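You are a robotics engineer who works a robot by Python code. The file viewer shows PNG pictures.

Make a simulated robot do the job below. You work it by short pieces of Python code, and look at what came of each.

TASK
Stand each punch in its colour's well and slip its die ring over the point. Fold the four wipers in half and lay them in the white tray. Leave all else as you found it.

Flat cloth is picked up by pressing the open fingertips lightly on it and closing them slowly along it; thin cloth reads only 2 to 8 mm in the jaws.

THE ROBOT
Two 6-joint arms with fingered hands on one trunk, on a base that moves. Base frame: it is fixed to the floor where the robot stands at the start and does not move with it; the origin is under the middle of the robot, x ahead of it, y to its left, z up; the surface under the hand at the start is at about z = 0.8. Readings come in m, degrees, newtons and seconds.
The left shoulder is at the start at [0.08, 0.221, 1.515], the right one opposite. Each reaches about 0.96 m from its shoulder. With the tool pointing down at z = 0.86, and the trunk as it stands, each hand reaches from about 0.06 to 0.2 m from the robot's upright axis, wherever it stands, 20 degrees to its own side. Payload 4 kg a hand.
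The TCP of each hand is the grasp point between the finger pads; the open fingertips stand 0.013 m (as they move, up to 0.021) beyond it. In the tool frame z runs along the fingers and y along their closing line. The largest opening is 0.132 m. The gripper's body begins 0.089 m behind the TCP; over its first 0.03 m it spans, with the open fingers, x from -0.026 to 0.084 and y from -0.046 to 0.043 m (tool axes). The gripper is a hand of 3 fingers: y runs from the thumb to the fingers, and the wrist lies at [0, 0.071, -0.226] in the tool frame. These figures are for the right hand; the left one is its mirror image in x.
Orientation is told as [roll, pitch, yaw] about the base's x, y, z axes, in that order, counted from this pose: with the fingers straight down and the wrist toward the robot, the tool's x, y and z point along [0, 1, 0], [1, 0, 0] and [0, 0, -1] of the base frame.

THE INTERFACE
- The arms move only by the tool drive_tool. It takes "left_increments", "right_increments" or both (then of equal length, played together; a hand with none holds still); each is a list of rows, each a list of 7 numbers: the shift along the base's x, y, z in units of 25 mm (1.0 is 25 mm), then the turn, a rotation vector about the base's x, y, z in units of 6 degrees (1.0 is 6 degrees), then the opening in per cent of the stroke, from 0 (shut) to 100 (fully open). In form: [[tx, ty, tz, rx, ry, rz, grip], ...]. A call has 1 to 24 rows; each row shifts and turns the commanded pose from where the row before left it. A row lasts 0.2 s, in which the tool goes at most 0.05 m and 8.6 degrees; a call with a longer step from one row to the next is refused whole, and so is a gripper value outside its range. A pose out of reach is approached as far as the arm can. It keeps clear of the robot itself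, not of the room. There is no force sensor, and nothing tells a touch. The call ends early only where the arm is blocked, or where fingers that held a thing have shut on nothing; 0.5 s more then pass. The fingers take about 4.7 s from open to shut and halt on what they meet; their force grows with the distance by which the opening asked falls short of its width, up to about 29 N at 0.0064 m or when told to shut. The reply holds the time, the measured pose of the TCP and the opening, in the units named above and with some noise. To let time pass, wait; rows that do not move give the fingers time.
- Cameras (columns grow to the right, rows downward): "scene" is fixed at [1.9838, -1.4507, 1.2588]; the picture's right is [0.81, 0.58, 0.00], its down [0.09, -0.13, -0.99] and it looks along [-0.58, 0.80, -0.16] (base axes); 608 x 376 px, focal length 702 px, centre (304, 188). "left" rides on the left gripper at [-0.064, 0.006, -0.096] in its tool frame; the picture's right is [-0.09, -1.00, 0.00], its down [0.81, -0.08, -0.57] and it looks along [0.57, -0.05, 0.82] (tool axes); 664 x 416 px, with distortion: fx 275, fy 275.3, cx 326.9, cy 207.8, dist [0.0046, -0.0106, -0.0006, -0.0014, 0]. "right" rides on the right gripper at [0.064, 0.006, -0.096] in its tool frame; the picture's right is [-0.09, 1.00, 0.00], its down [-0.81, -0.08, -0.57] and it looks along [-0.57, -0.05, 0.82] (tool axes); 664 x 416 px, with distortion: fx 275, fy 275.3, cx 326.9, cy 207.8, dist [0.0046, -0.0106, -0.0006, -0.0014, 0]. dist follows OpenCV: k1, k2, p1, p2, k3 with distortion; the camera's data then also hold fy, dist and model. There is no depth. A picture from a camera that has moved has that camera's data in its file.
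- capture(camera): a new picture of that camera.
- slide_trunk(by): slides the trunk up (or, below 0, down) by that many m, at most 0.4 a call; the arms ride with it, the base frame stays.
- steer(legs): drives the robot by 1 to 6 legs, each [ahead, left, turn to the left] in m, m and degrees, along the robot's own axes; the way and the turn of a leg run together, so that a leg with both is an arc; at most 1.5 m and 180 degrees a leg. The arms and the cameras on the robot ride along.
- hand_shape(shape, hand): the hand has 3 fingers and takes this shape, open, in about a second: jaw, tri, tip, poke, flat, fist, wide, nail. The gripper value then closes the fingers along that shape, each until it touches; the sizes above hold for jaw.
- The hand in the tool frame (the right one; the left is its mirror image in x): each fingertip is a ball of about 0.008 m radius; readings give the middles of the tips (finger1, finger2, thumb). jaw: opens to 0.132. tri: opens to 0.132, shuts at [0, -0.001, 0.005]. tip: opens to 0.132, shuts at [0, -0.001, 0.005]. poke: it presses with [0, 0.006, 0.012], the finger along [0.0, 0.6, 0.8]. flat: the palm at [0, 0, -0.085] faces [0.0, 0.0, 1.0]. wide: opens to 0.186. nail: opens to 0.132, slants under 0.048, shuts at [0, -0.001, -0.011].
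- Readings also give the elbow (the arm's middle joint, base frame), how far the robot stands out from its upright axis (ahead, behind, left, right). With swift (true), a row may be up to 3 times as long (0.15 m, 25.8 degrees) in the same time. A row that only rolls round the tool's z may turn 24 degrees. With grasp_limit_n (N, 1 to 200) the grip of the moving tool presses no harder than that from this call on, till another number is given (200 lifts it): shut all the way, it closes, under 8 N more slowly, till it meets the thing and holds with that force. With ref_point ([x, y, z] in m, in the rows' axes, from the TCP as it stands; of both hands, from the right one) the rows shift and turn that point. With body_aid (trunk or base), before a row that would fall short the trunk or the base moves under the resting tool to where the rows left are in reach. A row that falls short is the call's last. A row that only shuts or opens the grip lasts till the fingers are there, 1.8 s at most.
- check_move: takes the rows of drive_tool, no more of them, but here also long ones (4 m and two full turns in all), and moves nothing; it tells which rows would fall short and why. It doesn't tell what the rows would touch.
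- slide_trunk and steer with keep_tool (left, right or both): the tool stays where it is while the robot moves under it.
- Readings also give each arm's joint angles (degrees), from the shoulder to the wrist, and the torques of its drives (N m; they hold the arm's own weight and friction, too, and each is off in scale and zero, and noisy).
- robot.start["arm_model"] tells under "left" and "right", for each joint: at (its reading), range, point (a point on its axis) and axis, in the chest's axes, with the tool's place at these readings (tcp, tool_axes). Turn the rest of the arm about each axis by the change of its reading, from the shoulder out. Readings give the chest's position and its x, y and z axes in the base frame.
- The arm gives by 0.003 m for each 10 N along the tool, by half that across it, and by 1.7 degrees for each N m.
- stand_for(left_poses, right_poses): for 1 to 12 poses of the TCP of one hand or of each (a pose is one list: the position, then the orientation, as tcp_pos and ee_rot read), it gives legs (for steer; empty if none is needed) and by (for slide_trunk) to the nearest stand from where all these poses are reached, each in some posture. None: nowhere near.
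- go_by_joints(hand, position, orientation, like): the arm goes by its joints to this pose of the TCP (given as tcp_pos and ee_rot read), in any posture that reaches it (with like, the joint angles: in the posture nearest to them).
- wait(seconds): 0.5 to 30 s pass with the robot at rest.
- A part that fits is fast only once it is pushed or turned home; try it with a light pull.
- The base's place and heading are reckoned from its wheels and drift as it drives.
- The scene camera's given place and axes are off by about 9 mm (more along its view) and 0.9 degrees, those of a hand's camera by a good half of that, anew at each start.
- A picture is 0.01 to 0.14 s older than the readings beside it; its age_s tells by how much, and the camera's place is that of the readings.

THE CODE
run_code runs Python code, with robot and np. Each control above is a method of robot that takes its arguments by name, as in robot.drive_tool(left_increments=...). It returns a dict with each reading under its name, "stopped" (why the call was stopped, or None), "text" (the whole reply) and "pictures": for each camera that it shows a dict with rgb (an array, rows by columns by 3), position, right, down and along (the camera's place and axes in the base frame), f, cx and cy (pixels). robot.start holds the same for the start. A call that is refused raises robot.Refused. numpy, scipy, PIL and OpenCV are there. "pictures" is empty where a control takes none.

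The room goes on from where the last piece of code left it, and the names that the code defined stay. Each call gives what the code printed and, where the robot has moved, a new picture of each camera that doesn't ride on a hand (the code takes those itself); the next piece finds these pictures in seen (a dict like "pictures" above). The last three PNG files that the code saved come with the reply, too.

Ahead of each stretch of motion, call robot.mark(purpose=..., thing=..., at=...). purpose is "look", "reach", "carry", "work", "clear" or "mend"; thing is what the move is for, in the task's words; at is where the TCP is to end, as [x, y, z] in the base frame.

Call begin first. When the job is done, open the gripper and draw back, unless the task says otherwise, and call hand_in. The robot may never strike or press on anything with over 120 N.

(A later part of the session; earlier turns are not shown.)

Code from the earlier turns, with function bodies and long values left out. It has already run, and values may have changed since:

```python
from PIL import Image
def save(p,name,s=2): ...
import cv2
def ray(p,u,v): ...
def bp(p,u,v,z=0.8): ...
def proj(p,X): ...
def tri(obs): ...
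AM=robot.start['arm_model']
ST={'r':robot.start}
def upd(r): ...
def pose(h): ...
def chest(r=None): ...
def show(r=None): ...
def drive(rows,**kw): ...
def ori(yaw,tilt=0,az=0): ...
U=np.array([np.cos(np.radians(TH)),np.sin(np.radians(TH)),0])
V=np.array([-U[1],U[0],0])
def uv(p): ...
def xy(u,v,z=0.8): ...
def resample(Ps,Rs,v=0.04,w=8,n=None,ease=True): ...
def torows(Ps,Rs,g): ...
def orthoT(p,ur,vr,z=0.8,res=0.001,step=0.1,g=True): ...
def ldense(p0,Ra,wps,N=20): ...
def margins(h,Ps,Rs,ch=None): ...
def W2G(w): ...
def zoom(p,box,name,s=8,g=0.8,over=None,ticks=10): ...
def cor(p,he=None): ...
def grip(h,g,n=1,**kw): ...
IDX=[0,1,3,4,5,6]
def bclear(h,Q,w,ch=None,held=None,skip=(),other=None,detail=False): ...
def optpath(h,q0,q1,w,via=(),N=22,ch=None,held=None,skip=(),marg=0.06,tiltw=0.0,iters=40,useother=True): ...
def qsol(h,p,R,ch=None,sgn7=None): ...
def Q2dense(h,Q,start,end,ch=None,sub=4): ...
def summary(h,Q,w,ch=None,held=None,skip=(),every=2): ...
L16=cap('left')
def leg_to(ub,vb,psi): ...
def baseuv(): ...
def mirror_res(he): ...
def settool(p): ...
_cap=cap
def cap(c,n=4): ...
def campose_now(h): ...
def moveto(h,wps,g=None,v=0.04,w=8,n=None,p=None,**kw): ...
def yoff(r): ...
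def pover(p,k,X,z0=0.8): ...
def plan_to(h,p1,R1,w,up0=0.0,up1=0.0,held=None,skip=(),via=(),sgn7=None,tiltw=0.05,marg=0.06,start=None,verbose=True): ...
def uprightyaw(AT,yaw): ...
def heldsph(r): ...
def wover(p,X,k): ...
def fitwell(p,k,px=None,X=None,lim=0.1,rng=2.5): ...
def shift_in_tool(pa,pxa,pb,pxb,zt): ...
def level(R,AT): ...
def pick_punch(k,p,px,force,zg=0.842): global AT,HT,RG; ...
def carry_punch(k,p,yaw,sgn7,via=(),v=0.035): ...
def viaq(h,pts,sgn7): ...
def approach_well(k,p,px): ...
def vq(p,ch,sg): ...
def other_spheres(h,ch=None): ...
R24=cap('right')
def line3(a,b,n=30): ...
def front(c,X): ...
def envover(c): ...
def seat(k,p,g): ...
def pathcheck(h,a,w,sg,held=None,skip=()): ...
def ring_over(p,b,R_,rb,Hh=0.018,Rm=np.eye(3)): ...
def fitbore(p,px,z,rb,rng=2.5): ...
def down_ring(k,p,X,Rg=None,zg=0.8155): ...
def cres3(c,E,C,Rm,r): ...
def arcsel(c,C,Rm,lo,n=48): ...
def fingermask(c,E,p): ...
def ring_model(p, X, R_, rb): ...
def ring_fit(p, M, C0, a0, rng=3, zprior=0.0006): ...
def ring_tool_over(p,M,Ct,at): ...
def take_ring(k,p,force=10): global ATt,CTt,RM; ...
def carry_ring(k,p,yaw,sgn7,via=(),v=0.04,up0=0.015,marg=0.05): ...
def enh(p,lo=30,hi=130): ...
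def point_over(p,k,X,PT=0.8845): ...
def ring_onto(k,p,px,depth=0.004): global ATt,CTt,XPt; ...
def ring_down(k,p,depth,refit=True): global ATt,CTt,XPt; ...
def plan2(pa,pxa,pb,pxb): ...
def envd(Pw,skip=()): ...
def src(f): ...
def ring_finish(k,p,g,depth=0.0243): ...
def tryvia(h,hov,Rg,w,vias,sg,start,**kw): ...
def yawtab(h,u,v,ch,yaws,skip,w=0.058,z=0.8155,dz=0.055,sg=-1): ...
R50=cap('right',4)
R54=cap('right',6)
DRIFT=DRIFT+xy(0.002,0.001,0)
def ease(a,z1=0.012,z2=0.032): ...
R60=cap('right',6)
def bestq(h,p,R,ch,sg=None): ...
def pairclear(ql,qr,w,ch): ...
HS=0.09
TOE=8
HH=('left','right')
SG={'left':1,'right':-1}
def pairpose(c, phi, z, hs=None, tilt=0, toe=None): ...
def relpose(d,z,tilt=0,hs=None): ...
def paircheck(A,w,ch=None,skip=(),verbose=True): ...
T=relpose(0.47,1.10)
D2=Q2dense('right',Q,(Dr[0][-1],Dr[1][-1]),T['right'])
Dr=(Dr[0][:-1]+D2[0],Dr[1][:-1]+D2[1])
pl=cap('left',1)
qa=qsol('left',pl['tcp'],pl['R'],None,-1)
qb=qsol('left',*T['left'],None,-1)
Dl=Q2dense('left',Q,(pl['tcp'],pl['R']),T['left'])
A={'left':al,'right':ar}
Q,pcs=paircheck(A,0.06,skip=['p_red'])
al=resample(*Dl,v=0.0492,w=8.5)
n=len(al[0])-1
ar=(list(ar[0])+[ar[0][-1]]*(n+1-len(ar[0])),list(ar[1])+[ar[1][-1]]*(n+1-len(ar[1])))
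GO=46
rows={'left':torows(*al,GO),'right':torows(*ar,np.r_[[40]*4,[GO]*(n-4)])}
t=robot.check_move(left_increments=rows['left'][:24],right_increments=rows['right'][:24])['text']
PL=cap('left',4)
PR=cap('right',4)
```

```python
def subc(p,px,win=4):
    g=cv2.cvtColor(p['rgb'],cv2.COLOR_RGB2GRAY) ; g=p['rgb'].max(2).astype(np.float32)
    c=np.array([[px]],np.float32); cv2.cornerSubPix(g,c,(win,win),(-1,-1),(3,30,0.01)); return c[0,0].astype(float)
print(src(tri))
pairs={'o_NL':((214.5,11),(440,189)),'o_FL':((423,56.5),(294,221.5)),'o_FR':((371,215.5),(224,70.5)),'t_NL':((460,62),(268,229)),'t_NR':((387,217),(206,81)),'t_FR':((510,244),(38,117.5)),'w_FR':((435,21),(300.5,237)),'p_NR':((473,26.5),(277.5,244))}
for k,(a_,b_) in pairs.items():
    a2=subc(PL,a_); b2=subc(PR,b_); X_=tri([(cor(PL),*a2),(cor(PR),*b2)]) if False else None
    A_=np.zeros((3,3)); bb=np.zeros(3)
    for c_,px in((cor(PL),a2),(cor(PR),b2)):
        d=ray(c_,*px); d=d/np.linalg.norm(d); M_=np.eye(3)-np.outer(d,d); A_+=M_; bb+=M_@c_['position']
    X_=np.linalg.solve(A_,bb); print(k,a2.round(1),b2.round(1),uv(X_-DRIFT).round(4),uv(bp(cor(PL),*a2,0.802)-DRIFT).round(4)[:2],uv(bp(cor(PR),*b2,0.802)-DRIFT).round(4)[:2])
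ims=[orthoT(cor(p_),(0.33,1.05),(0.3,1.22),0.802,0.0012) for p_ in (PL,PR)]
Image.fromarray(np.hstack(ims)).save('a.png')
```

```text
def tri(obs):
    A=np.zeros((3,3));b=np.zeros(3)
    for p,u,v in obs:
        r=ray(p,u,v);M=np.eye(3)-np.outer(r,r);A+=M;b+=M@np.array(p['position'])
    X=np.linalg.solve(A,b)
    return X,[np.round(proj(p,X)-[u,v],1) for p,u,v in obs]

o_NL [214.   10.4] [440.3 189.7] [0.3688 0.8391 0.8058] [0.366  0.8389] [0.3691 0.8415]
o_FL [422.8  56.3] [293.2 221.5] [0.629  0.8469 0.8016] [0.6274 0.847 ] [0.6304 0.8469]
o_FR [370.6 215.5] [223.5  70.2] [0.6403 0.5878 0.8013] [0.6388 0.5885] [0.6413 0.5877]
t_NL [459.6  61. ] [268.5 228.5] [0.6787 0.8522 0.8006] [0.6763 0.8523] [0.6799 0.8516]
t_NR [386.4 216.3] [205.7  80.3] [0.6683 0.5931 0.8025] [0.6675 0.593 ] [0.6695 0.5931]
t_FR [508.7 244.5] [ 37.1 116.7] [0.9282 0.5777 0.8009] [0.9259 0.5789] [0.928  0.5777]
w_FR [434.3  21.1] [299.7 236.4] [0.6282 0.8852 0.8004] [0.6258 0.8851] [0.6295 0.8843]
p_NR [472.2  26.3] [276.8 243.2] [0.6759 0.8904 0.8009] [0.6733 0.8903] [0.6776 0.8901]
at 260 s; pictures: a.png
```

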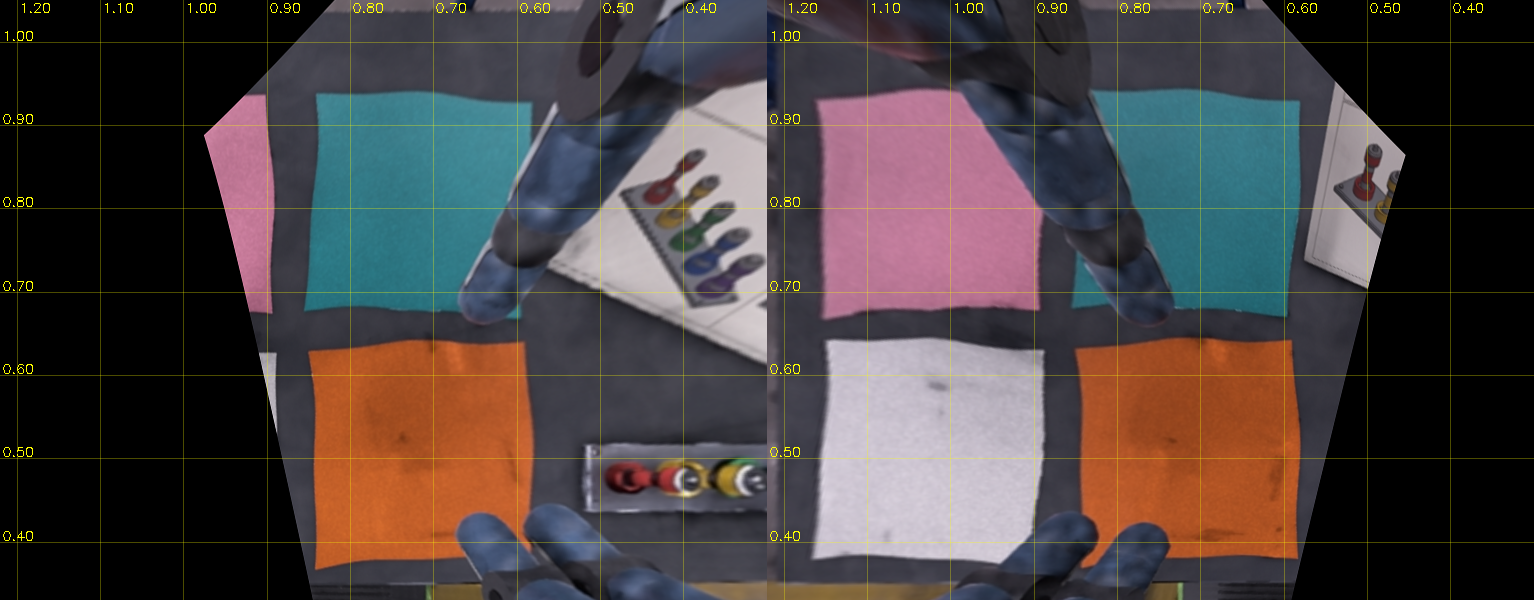

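```python
from scipy import ndimage as ndi
def oimg(p,ur,vr,z,res=0.001):
    us=np.arange(ur[1],ur[0],-res); vs=np.arange(vr[1],vr[0],-res); Ug,Vg=np.meshgrid(us,vs,indexing='ij')
    Pw=Ug[...,None]*U+Vg[...,None]*V+[0,0,z]+DRIFT; c=cor(p); px=proj(c,Pw.reshape(-1,3)).reshape(*Ug.shape,2)
    ok=((Pw-c['position'])@c['along'])>0.25*np.linalg.norm(Pw-c['position'],axis=2); px[~ok]=-9
    return cv2.remap(p['rgb'],px[...,0].astype(np.float32),px[...,1].astype(np.float32),cv2.INTER_LINEAR),us,vs
def cmask(im,k):
    r,g,b=[im[...,i].astype(float) for i in range(3)]
    return {'orange':(r-b>55)&(r>g*1.3)&(g>b*1.15),'teal':(g-r>35)&(g>b*0.8),'pink':(r-g>35)&(b>g*1.1)&(r>130),'white':(np.minimum(np.minimum(r,g),b)>140)&(np.abs(r-g)<25)}[k]
def ogrid(im,us,vs,step=0.05):
    im=im.copy()
    for u_ in np.arange(np.ceil(us[-1]/step)*step,us[0],step):
        y=int(round((us[0]-u_)/(us[0]-us[1]))); im[y:y+1]=im[y:y+1]*0.6+np.array([102,102,0]); cv2.putText(im,'%.2f'%u_,(2,y-2),0,0.35,(255,255,0),1)
    for v_ in np.arange(np.ceil(vs[-1]/step)*step,vs[0],step):
        x=int(round((vs[0]-v_)/(vs[0]-vs[1]))); im[:,x:x+1]=im[:,x:x+1]*0.6+np.array([102,102,0]); cv2.putText(im,'%.2f'%v_,(x+2,10),0,0.35,(255,255,0),1)
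    return im
def wiper(k,pics,c0,hs=(0.09,0.09)):
    ur=(c0[0]-0.155,c0[0]+0.155); vr=(c0[1]-0.155,c0[1]+0.155); O=[oimg(p,ur,vr,0.8015) for p in pics]; us,vs=O[0][1:]
    m=np.any([cmask(o[0],k) for o in O],0); m=ndi.binary_opening(m,iterations=2); lb,n=ndi.label(m); m=ndi.binary_fill_holes(lb==np.argmax(np.bincount(lb.ravel())[1:])+1)
    i0=len(us)//2; row=m[i0-15:i0+15]; vl=np.median([vs[r].max() for r in row]); vr_=np.median([vs[r].min() for r in row]); vc=(vl+vr_)/2; out={}
    for h,s in zip(HH,hs):
        v_=vc+SG[h]*s; j=int(round((vs[0]-v_)/0.001)); col=m[:,j-20:j+21].T; a_=np.median([us[c].min() for c in col]); b_=np.median([us[c].max() for c in col])
        out[h]=np.array([(a_+b_)/2,v_]); print(h,'near',round(a_,4),'far',round(b_,4),'len',round(b_-a_,3),'pinch',out[h].round(4))
    print('sides',round(vl,4),round(vr_,4),'area',m.sum()/1e6)
    ims=[]
    for o in O+[(np.repeat(m[...,None]*np.uint8(200),3,2),)]:
        im=o[0].copy()
        for h in HH: cv2.circle(im,(int((vs[0]-out[h][1])/0.001),int((us[0]-out[h][0])/0.001)),3,(255,0,255),-1)
        ims.append(ogrid(im,us,vs))
    Image.fromarray(np.hstack(ims)).save('a.png'); return out
P0=(PL,PR)
upd(robot.slide_trunk(by=-0.15)); show()
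PL=cap('left',4); PR=cap('right',4)
G=wiper('orange',[PL,PR,*P0],(0.508,0.71))
```

```text
t 263.0 stopped None base [-0.1659, 0.6994, 15.8] chest z 1.3648
  left [0.2586, 0.9165, 0.9518] [-0.1, 0.0, -156.0] w 0.0605 q [-23.8, 3.0, 0.0, 126.0, -19.9, -93.3, -155.9]
  right [0.3041, 0.745, 0.9507] [-0.1, 0.0, -172.0] w 0.0603 q [-24.7, 2.7, 0.0, 126.2, -20.3, -93.2, -155.1]
left near 0.374 far 0.634 len 0.26 pinch [0.504 0.799]
right near 0.382 far 0.639 len 0.257 pinch [0.5105 0.619 ]
sides 0.841 0.577 area 0.068208
at 263 s; pictures: scene, a.png
```

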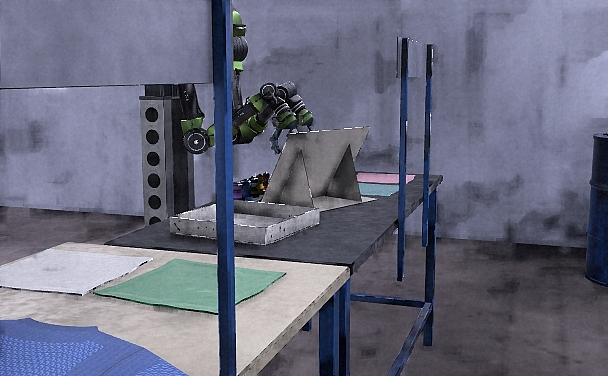

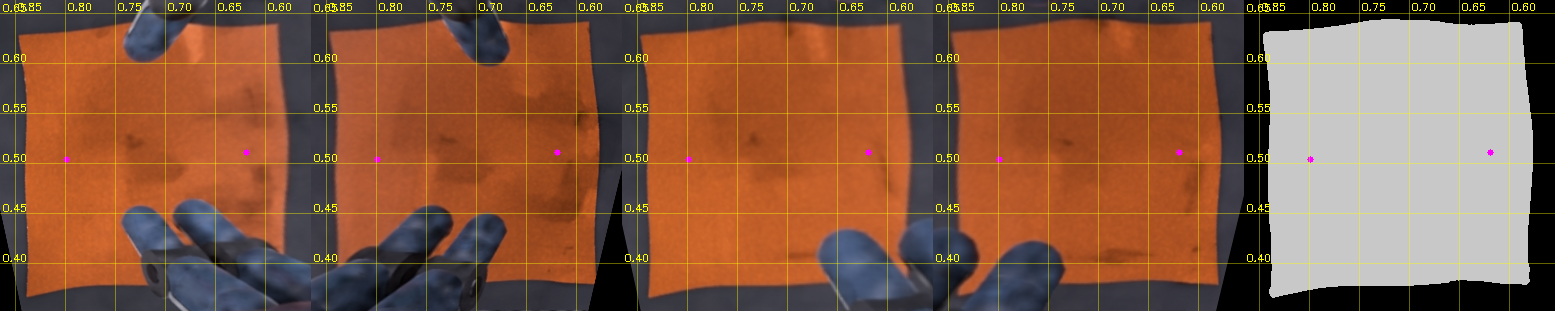

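```python
TOE=7
def now2():
    P_={h:cap(h,1) for h in HH}; return {h:(P_[h]['tcp'],P_[h]['R']) for h in HH}
def gpose(G,z,tilt=0):
    pl_=xy(*G['left'],z)+DRIFT; pr_=xy(*G['right'],z)+DRIFT; d=pl_-pr_; phi=np.degrees(np.arctan2(d[1],d[0]))-90
    return pairpose((pl_+pr_)/2,phi,z,np.linalg.norm(d)/2,tilt)
def seq(S,keys):
    # keys: list of (pair pose, rows); straight pieces for both hands
    A={h:([S[h][0]],[S[h][1]]) for h in HH}
    for T,n in keys:
        for h in HH:
            P_,R_=ldense(A[h][0][-1],A[h][1][-1],[T[h]],N=n); A[h][0].extend(P_[1:]); A[h][1].extend(R_[1:])
    return A
def run2(A,g,**kw): return drive({h:torows(*A[h],g) for h in HH},**kw)
def tq(): return {h:np.array(ST['r'][h+'_joint torques']) for h in HH}
def tipsz():
    for h in HH:
        p_,R_=pose(h); T_=np.array(ST['r'][h+'_fingertips']); print(h,'tcp z',p_[2],'w',ST['r'][h+'_gripper_width'],'tips',T_.tolist(),'z',(p_+T_@R_.T)[:,2].round(4),'tq',ST['r'][h+'_joint torques'])
S=now2()
A=seq(S,[(gpose(G,0.935),1),(gpose(G,0.845),3),(gpose(G,0.828),1),(gpose(G,0.820),1),(gpose(G,0.8165),1)])
A['left'][0][1]=S['left'][0]*0.7+A['left'][0][1]*0.3+[0,0,-0.01]; A['right'][0][1]=S['right'][0]*0.7+A['right'][0][1]*0.3+[0,0,-0.01]
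paircheck(A,0.061,skip=['table'])
robot.mark(purpose='reach',thing='orange wiper',at=gpose(G,0.8125)['right'][0].tolist())
run2(A,GO); tipsz()
PL1=cap('left',4); PR1=cap('right',4)
A=seq({h:(x['tcp'],x['R']) for h,x in zip(HH,(PL1,PR1))},[(gpose(G,0.8125),2)])
run2(A,GO); tipsz()
PL2=cap('left',4); PR2=cap('right',4); save(PL2,'a.png'); save(PR2,'b.png')
```

```text
7 rows {'pair': 0.042, 'left': ((0.121, 'column', 'elbow'), 15.8, 5.0), 'right': ((0.053, 'p_red', 'cam'), 14.0, 5.3)}
left tcp z 0.8159 w 0.0605 tips [[-0.0122, 0.0381, 0.0054], [0.0115, 0.0374, 0.0057], [0.0001, -0.0396, 0.004]] z [0.8106 0.8102 0.8118] tq [-0.02, 8.03, -0.45, 8.59, -0.34, 0.42, 0.03]
right tcp z 0.8155 w 0.0603 tips [[0.0116, 0.0379, 0.0051], [-0.0121, 0.0381, 0.005], [-0.0005, -0.0395, 0.0039]] z [0.8104 0.8105 0.8116] tq [-1.36, 7.88, -0.55, 7.5, -0.45, 0.55, 0.29]
left tcp z 0.815 w 0.0605 tips [[-0.0122, 0.0381, 0.0054], [0.0115, 0.0374, 0.0057], [-0.0011, -0.0381, 0.004]] z [0.8097 0.8095 0.8109] tq [0.1, 7.82, -0.33, 6.4, 0.1, 0.48, 0.34]
right tcp z 0.8146 w 0.0605 tips [[0.0116, 0.0379, 0.0051], [-0.0121, 0.0381, 0.005], [-0.0005, -0.0395, 0.0039]] z [0.8096 0.8095 0.8107] tq [-0.42, 7.09, -0.56, 5.78, -0.05, 0.31, 0.17]
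at 266 s; pictures: scene, a.png, b.png
```

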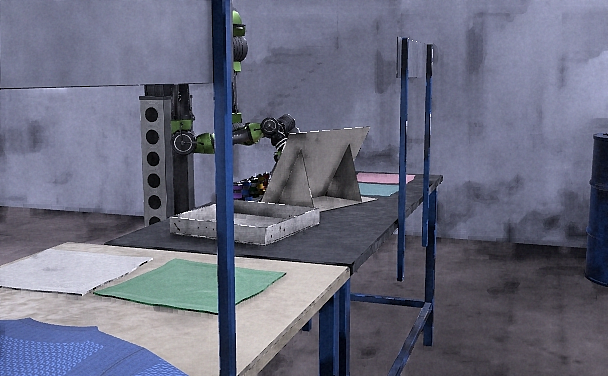

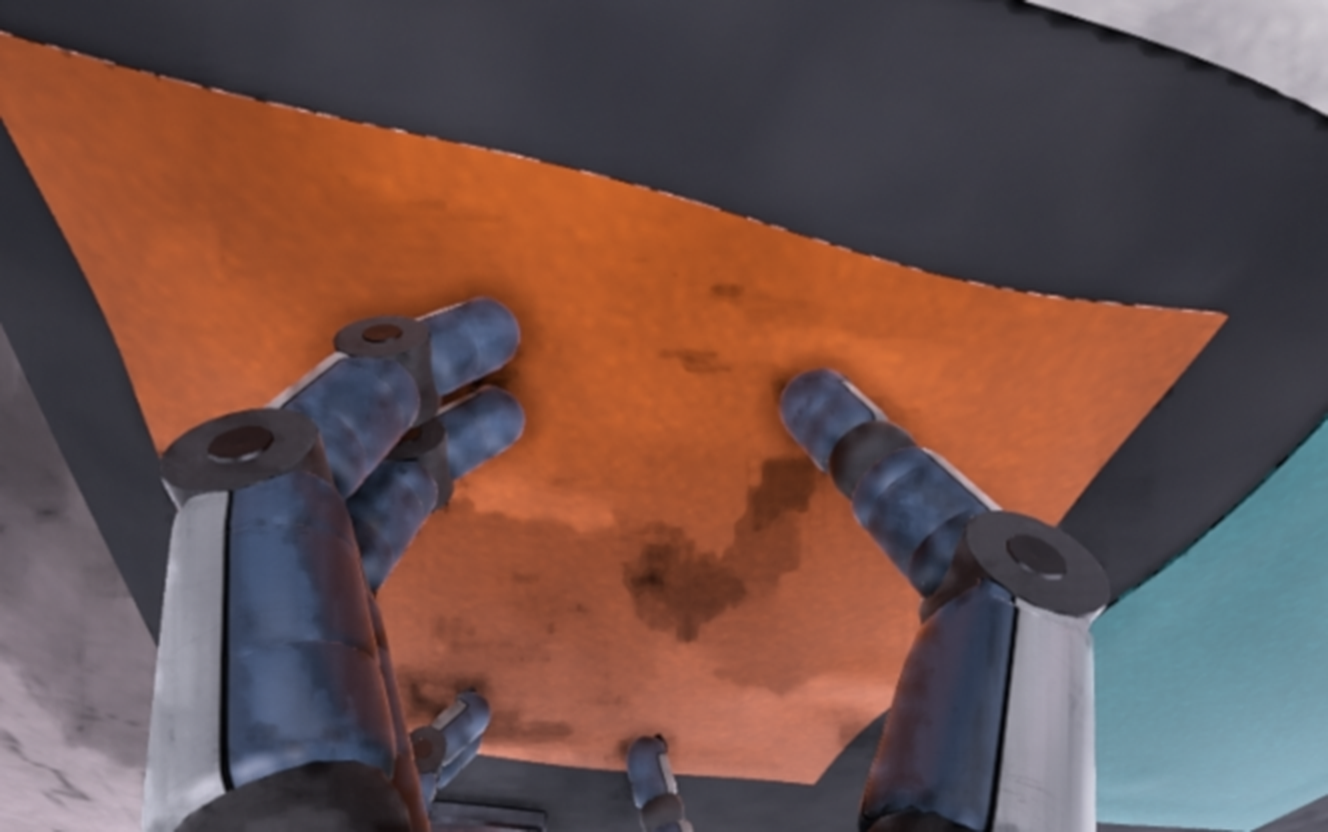

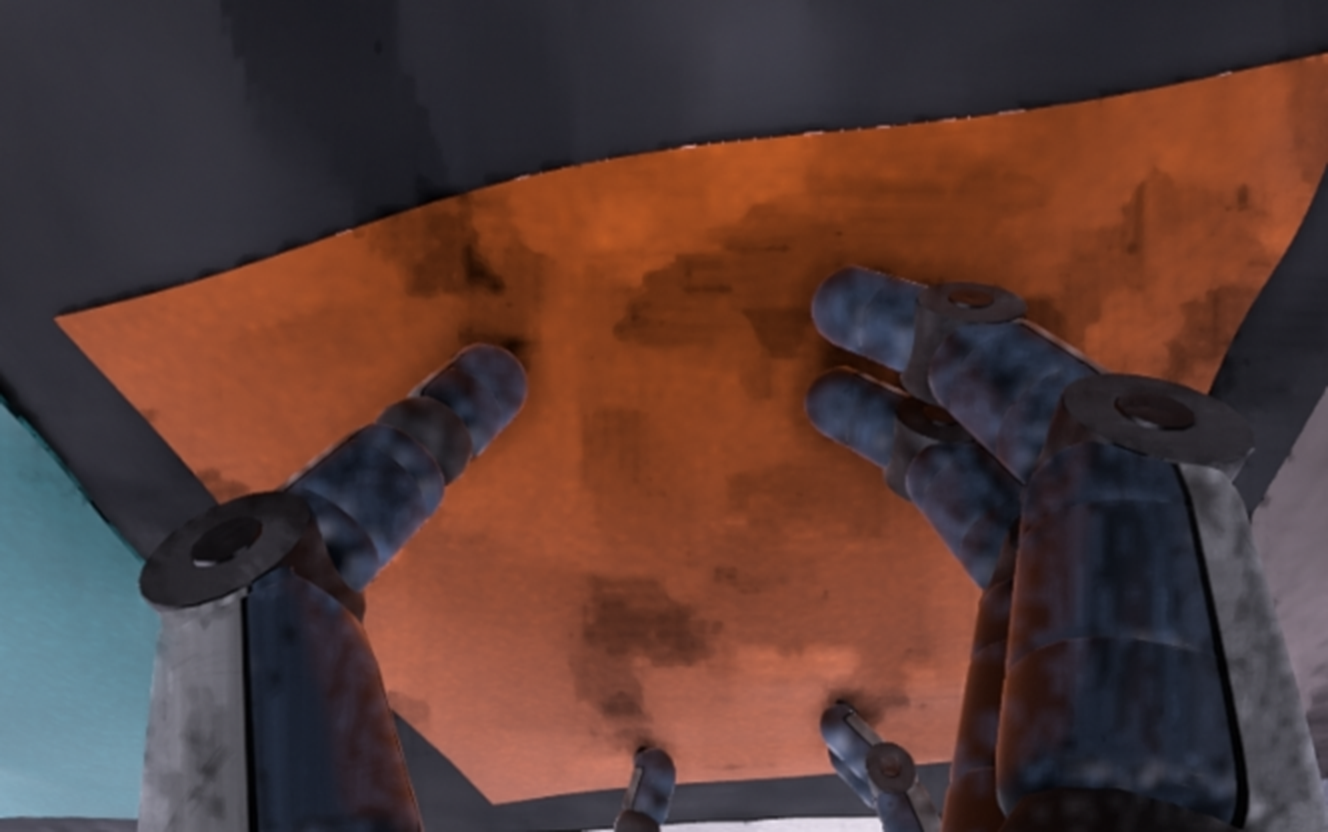

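```python
robot.mark(purpose='work',thing='orange wiper',at=gpose(G,0.8125)['right'][0].tolist())
rows=[[0,0,-0.04,0,0,0,42],[0,0,0,0,0,0,20],[0,0,0,0,0,0,0]]
drive({'left':list(rows),'right':list(rows)},grasp_limit_n=25); tipsz()
PL3=cap('left',4); PR3=cap('right',4); save(PL3,'a.png'); save(PR3,'b.png')
```

```text
left tcp z 0.8129 w 0.0 tips [[-0.0117, 0.0051, 0.0023], [0.0123, 0.0034, 0.0025], [-0.0004, 0.0031, -0.0011]] z [0.8105 0.8105 0.814 ] tq [0.16, 7.53, -0.5, 7.97, -0.54, 0.69, 0.11]
right tcp z 0.8132 w 0.012 tips [[0.0122, 0.0102, 0.0035], [-0.0116, 0.0104, 0.0031], [0.0003, -0.006, -0.0005]] z [0.8097 0.81   0.8137] tq [-0.2, 7.13, -0.65, 6.82, -0.57, 0.36, 0.16]
at 269 s; pictures: scene, a.png, b.png
```

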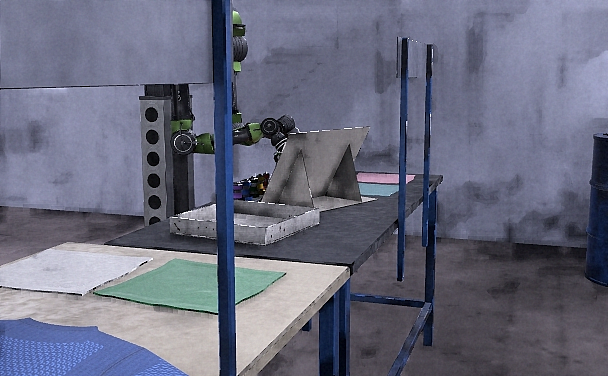

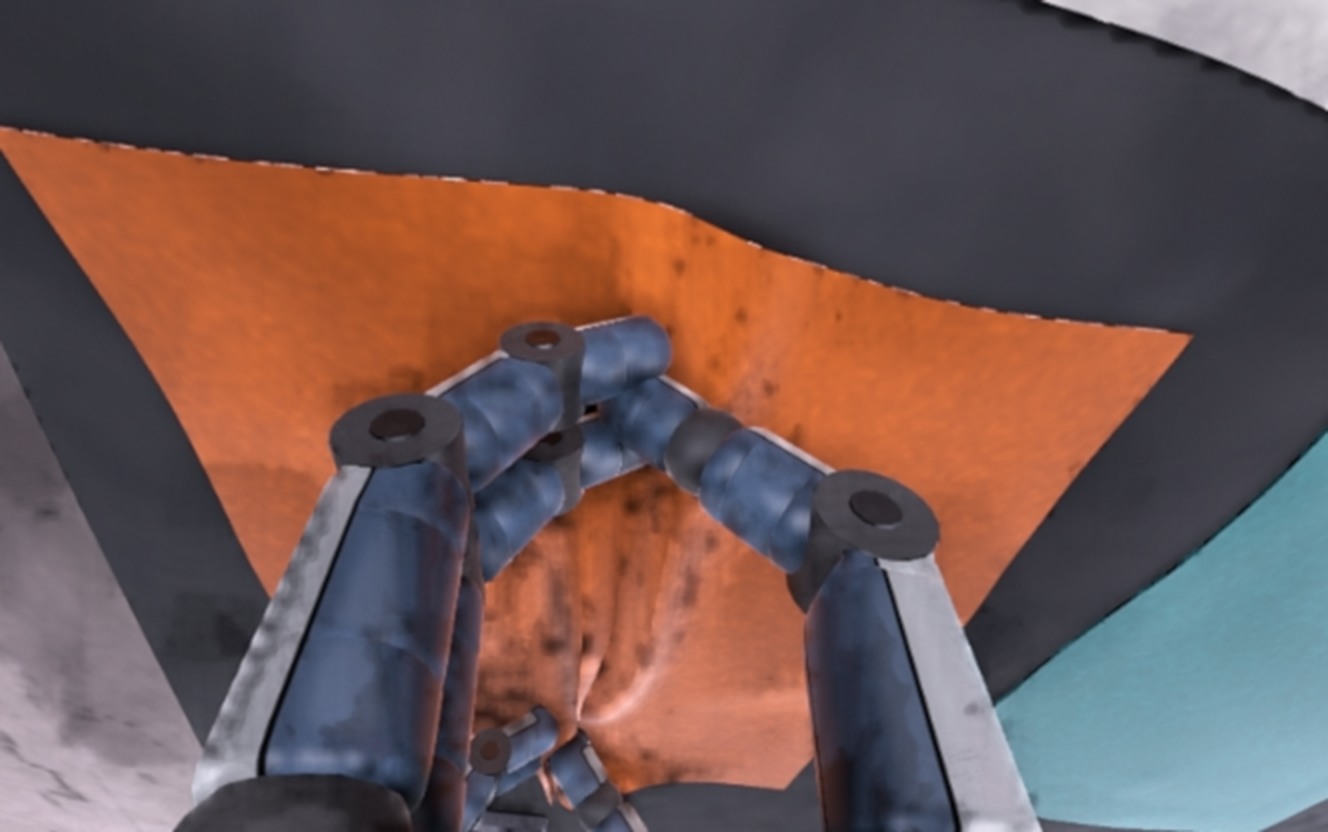

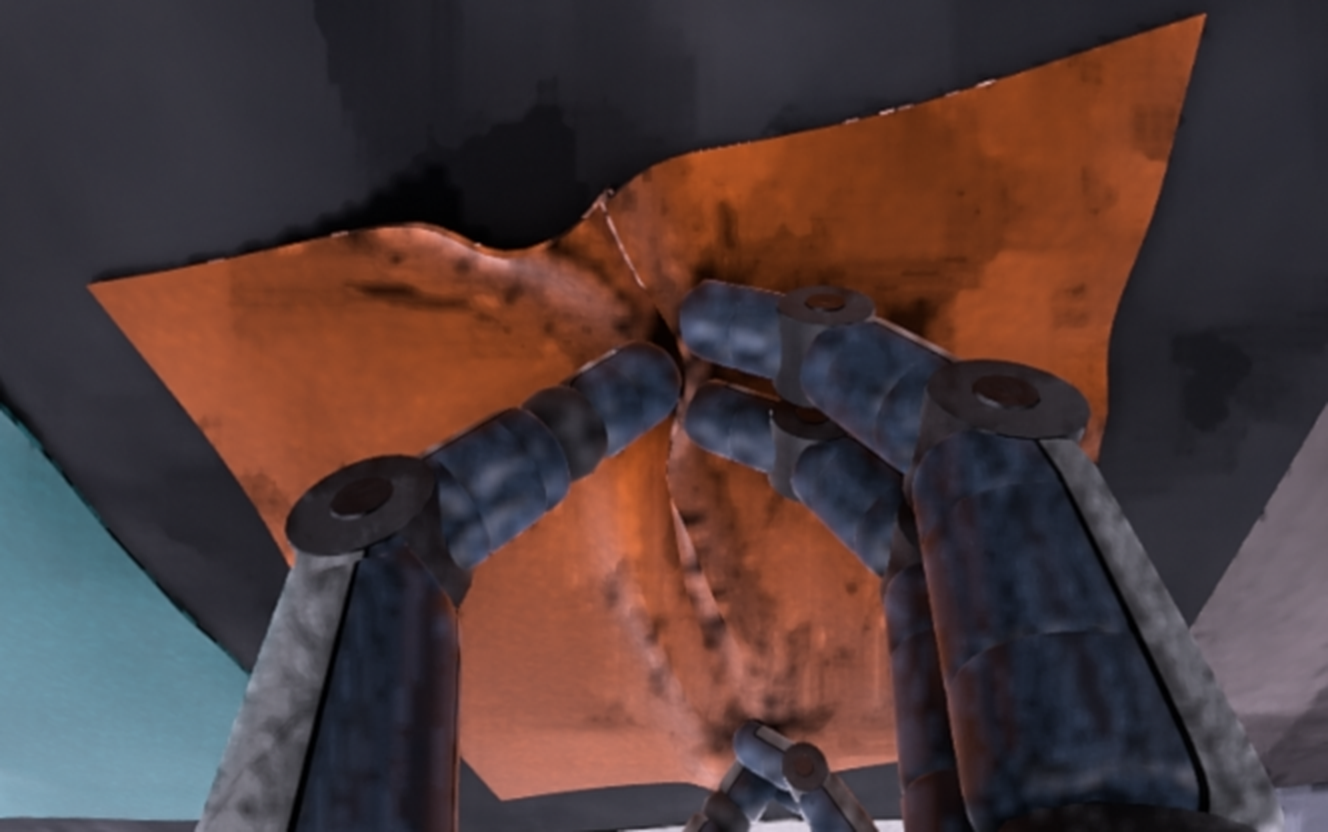

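```python
PL3=cap('left',8); PR3=cap('right',8); tipsz()
a_=zoom(PR3,(260,80,420,300),None,4,g=0.6); b_=zoom(PL3,(220,320,340,416),None,7,g=0.6)
Image.fromarray(a_).save('a.png'); Image.fromarray(b_).save('b.png')
Image.fromarray(np.hstack([ogrid(*oimg(p_,(0.35,0.67),(0.55,0.87),0.8015,0.0005)) for p_ in (PL3,PR3)])).save('c.png')
```

```text
left tcp z 0.8129 w 0.0 tips [[-0.0117, 0.0051, 0.0023], [0.0123, 0.0034, 0.0025], [-0.0004, 0.0031, -0.0011]] z [0.8105 0.8105 0.814 ] tq [0.16, 7.53, -0.5, 7.97, -0.54, 0.69, 0.11]
right tcp z 0.8132 w 0.012 tips [[0.0122, 0.0102, 0.0035], [-0.0116, 0.0104, 0.0031], [0.0003, -0.006, -0.0005]] z [0.8097 0.81   0.8137] tq [-0.2, 7.13, -0.65, 6.82, -0.57, 0.36, 0.16]
at 269 s; pictures: a.png, b.png, c.png
```

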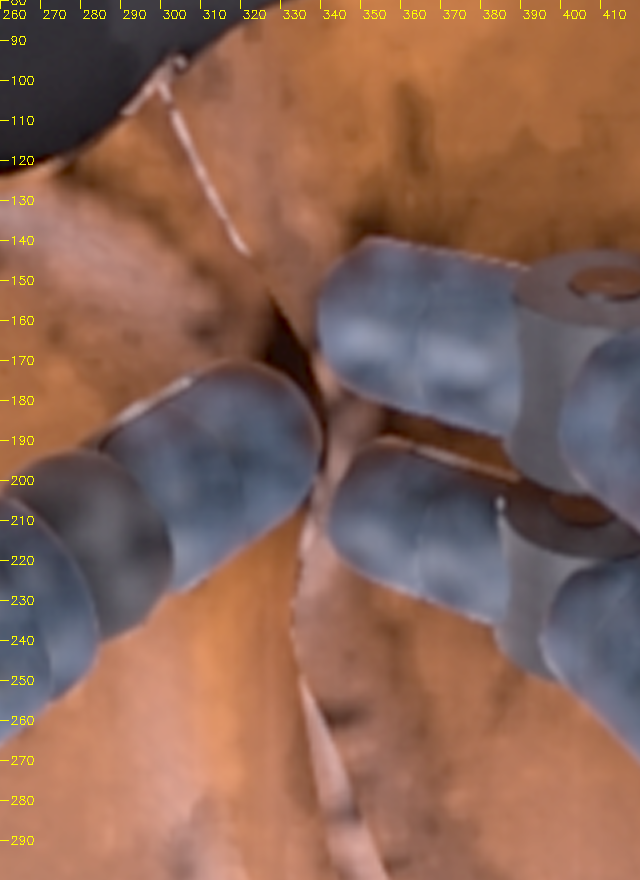

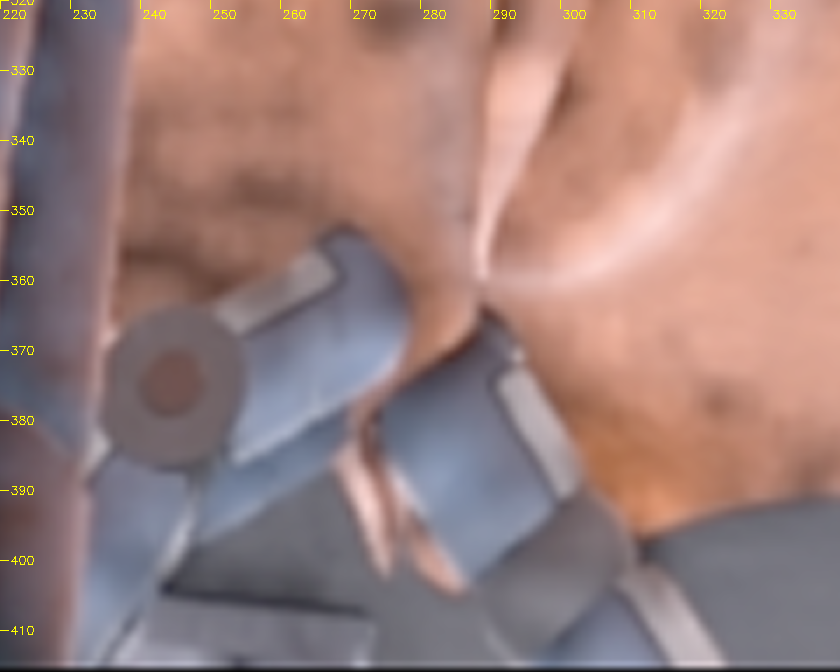

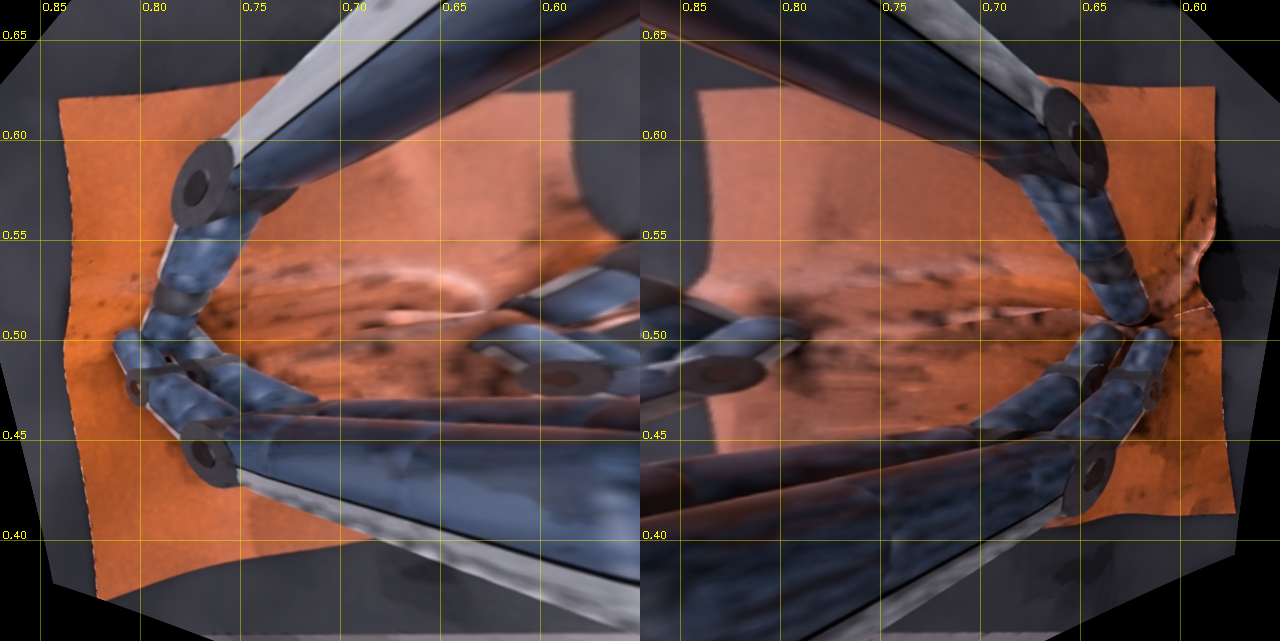

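```python
robot.mark(purpose='mend',thing='orange wiper',at=gpose(G,0.8145)['right'][0].tolist())
rows=[[0,0,0.08,0,0,0,10],[0,0,0,0,0,0,30],[0,0,0,0,0,0,50]]
drive({'left':list(rows),'right':list(rows)}); tipsz()
def look2(name='a.png',ur=(0.35,0.67),vr=(0.55,0.87),z=0.8015,n=5):
    P_=[cap(h,n) for h in HH]
    Image.fromarray(np.hstack([ogrid(*oimg(p_,ur,vr,z,0.0005)) for p_ in P_])).save('c.png')
    save(P_[0],'a.png'); save(P_[1],'b.png'); return P_
P4=look2()
```

```text
left tcp z 0.8151 w 0.069 tips [[-0.0123, 0.0443, 0.0042], [0.0116, 0.044, 0.0052], [0.0001, -0.0426, 0.0036]] z [0.811  0.8101 0.8114] tq [0.06, 7.05, -0.49, 7.37, -0.09, 0.03, 0.06]
right tcp z 0.8143 w 0.0517 tips [[0.0116, 0.0366, 0.0039], [-0.0117, 0.0377, 0.0032], [0.0004, -0.028, 0.0014]] z [0.8105 0.8111 0.8129] tq [-0.01, 9.27, -0.28, 7.27, -0.49, 1.01, 0.18]
at 272 s; pictures: scene, c.png, a.png, b.png
```

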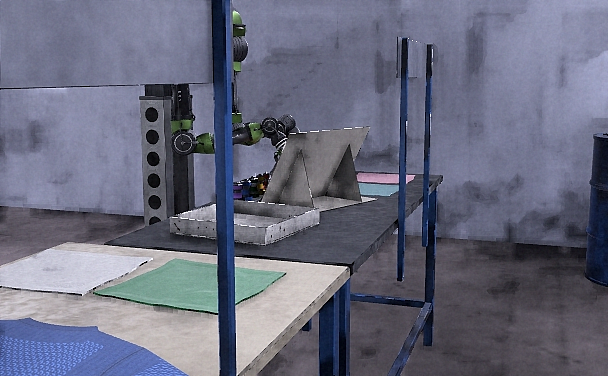

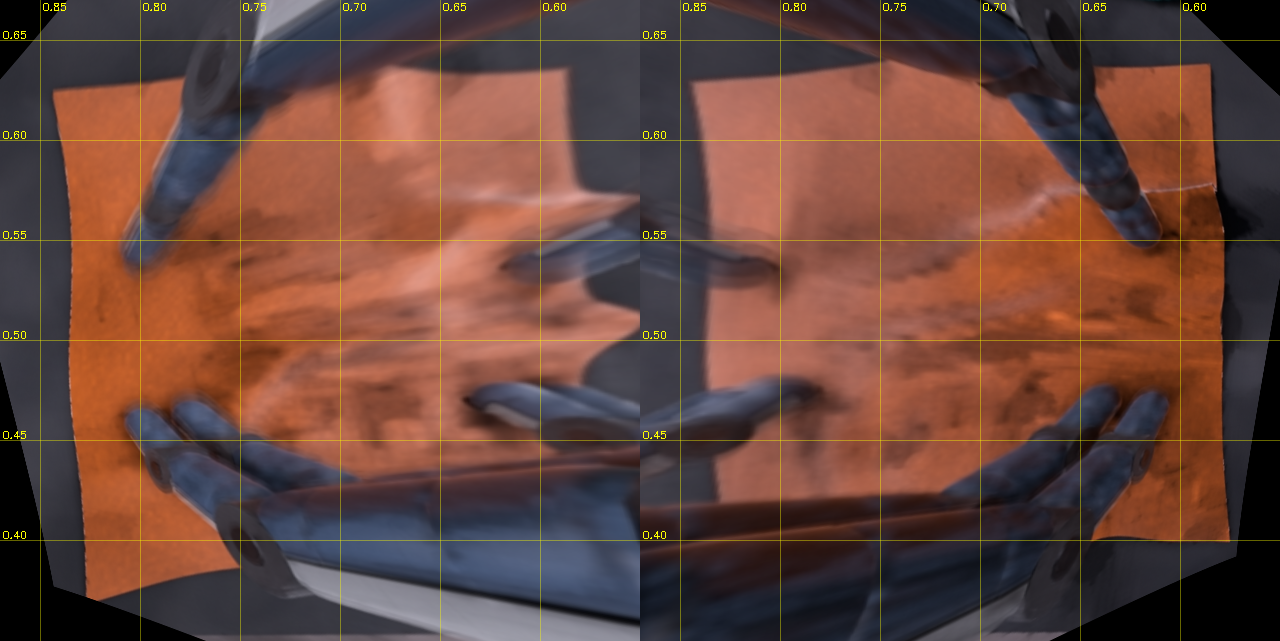

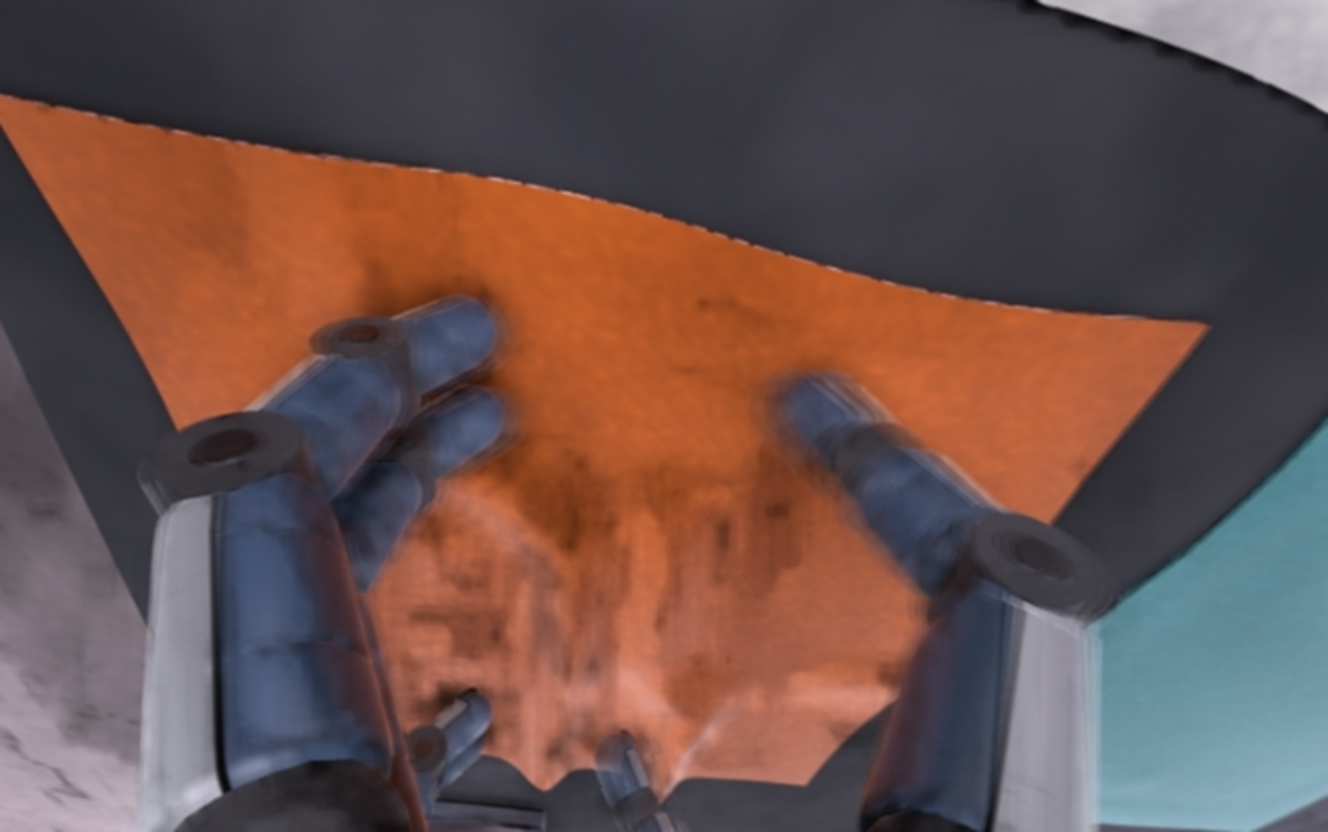

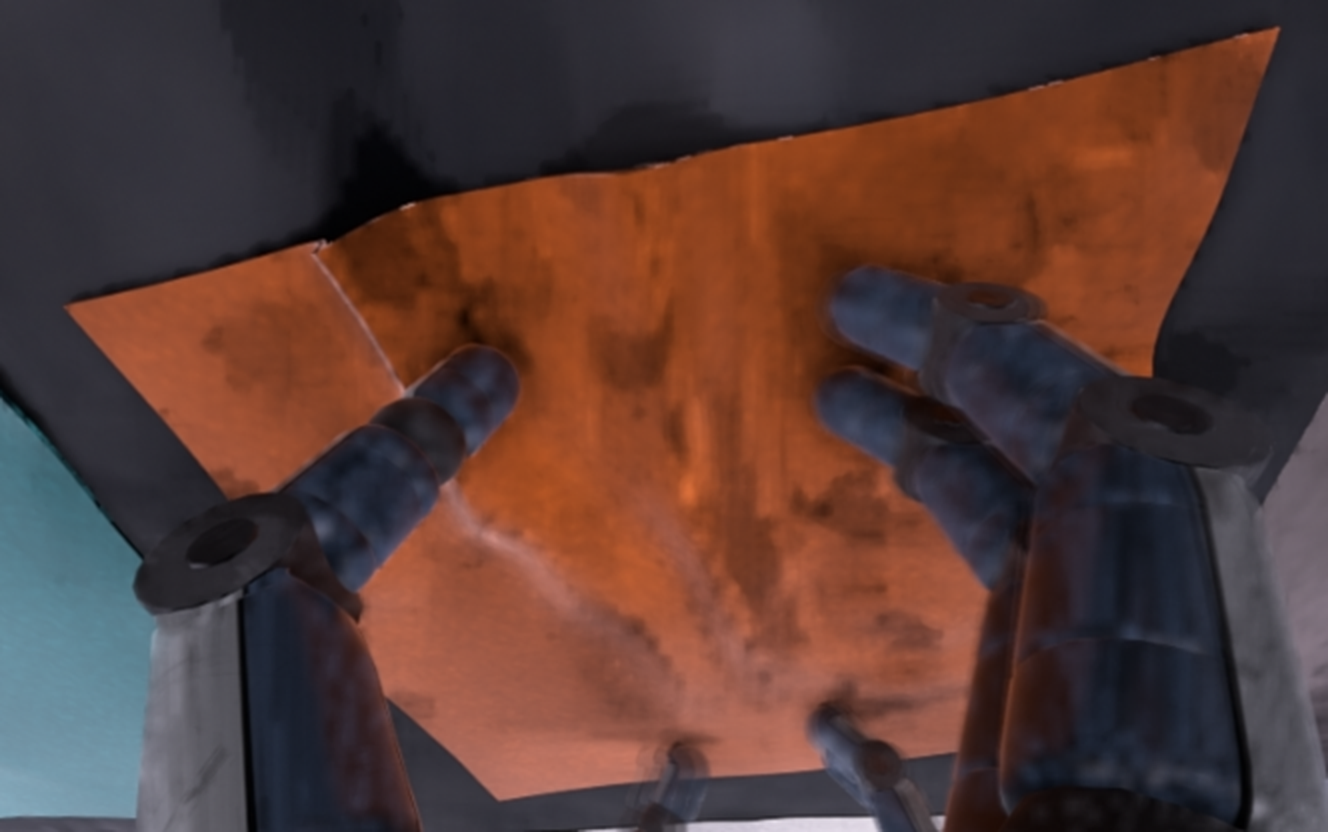

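```python
P4=look2()
for p_ in P4: print(p_['tcp'],p_['tips'])
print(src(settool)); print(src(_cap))
```

```text
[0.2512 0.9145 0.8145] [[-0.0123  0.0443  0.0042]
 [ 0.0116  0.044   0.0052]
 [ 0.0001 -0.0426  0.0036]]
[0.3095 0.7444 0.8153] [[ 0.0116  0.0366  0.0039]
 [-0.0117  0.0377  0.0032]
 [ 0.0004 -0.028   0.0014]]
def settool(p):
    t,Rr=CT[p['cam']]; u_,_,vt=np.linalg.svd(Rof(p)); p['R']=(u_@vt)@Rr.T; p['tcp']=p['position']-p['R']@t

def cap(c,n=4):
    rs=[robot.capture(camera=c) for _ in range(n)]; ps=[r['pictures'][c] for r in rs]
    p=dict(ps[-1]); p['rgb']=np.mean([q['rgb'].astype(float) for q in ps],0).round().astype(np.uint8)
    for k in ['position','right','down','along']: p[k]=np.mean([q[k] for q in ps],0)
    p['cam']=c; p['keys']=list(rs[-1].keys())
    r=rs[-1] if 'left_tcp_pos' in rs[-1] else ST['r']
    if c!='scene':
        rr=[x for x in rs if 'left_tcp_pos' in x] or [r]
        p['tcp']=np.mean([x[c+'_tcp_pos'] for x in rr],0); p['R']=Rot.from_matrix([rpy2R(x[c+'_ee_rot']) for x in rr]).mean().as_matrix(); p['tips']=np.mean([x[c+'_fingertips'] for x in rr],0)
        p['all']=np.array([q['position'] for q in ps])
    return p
at 273 s; pictures: c.png, a.png, b.png
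```

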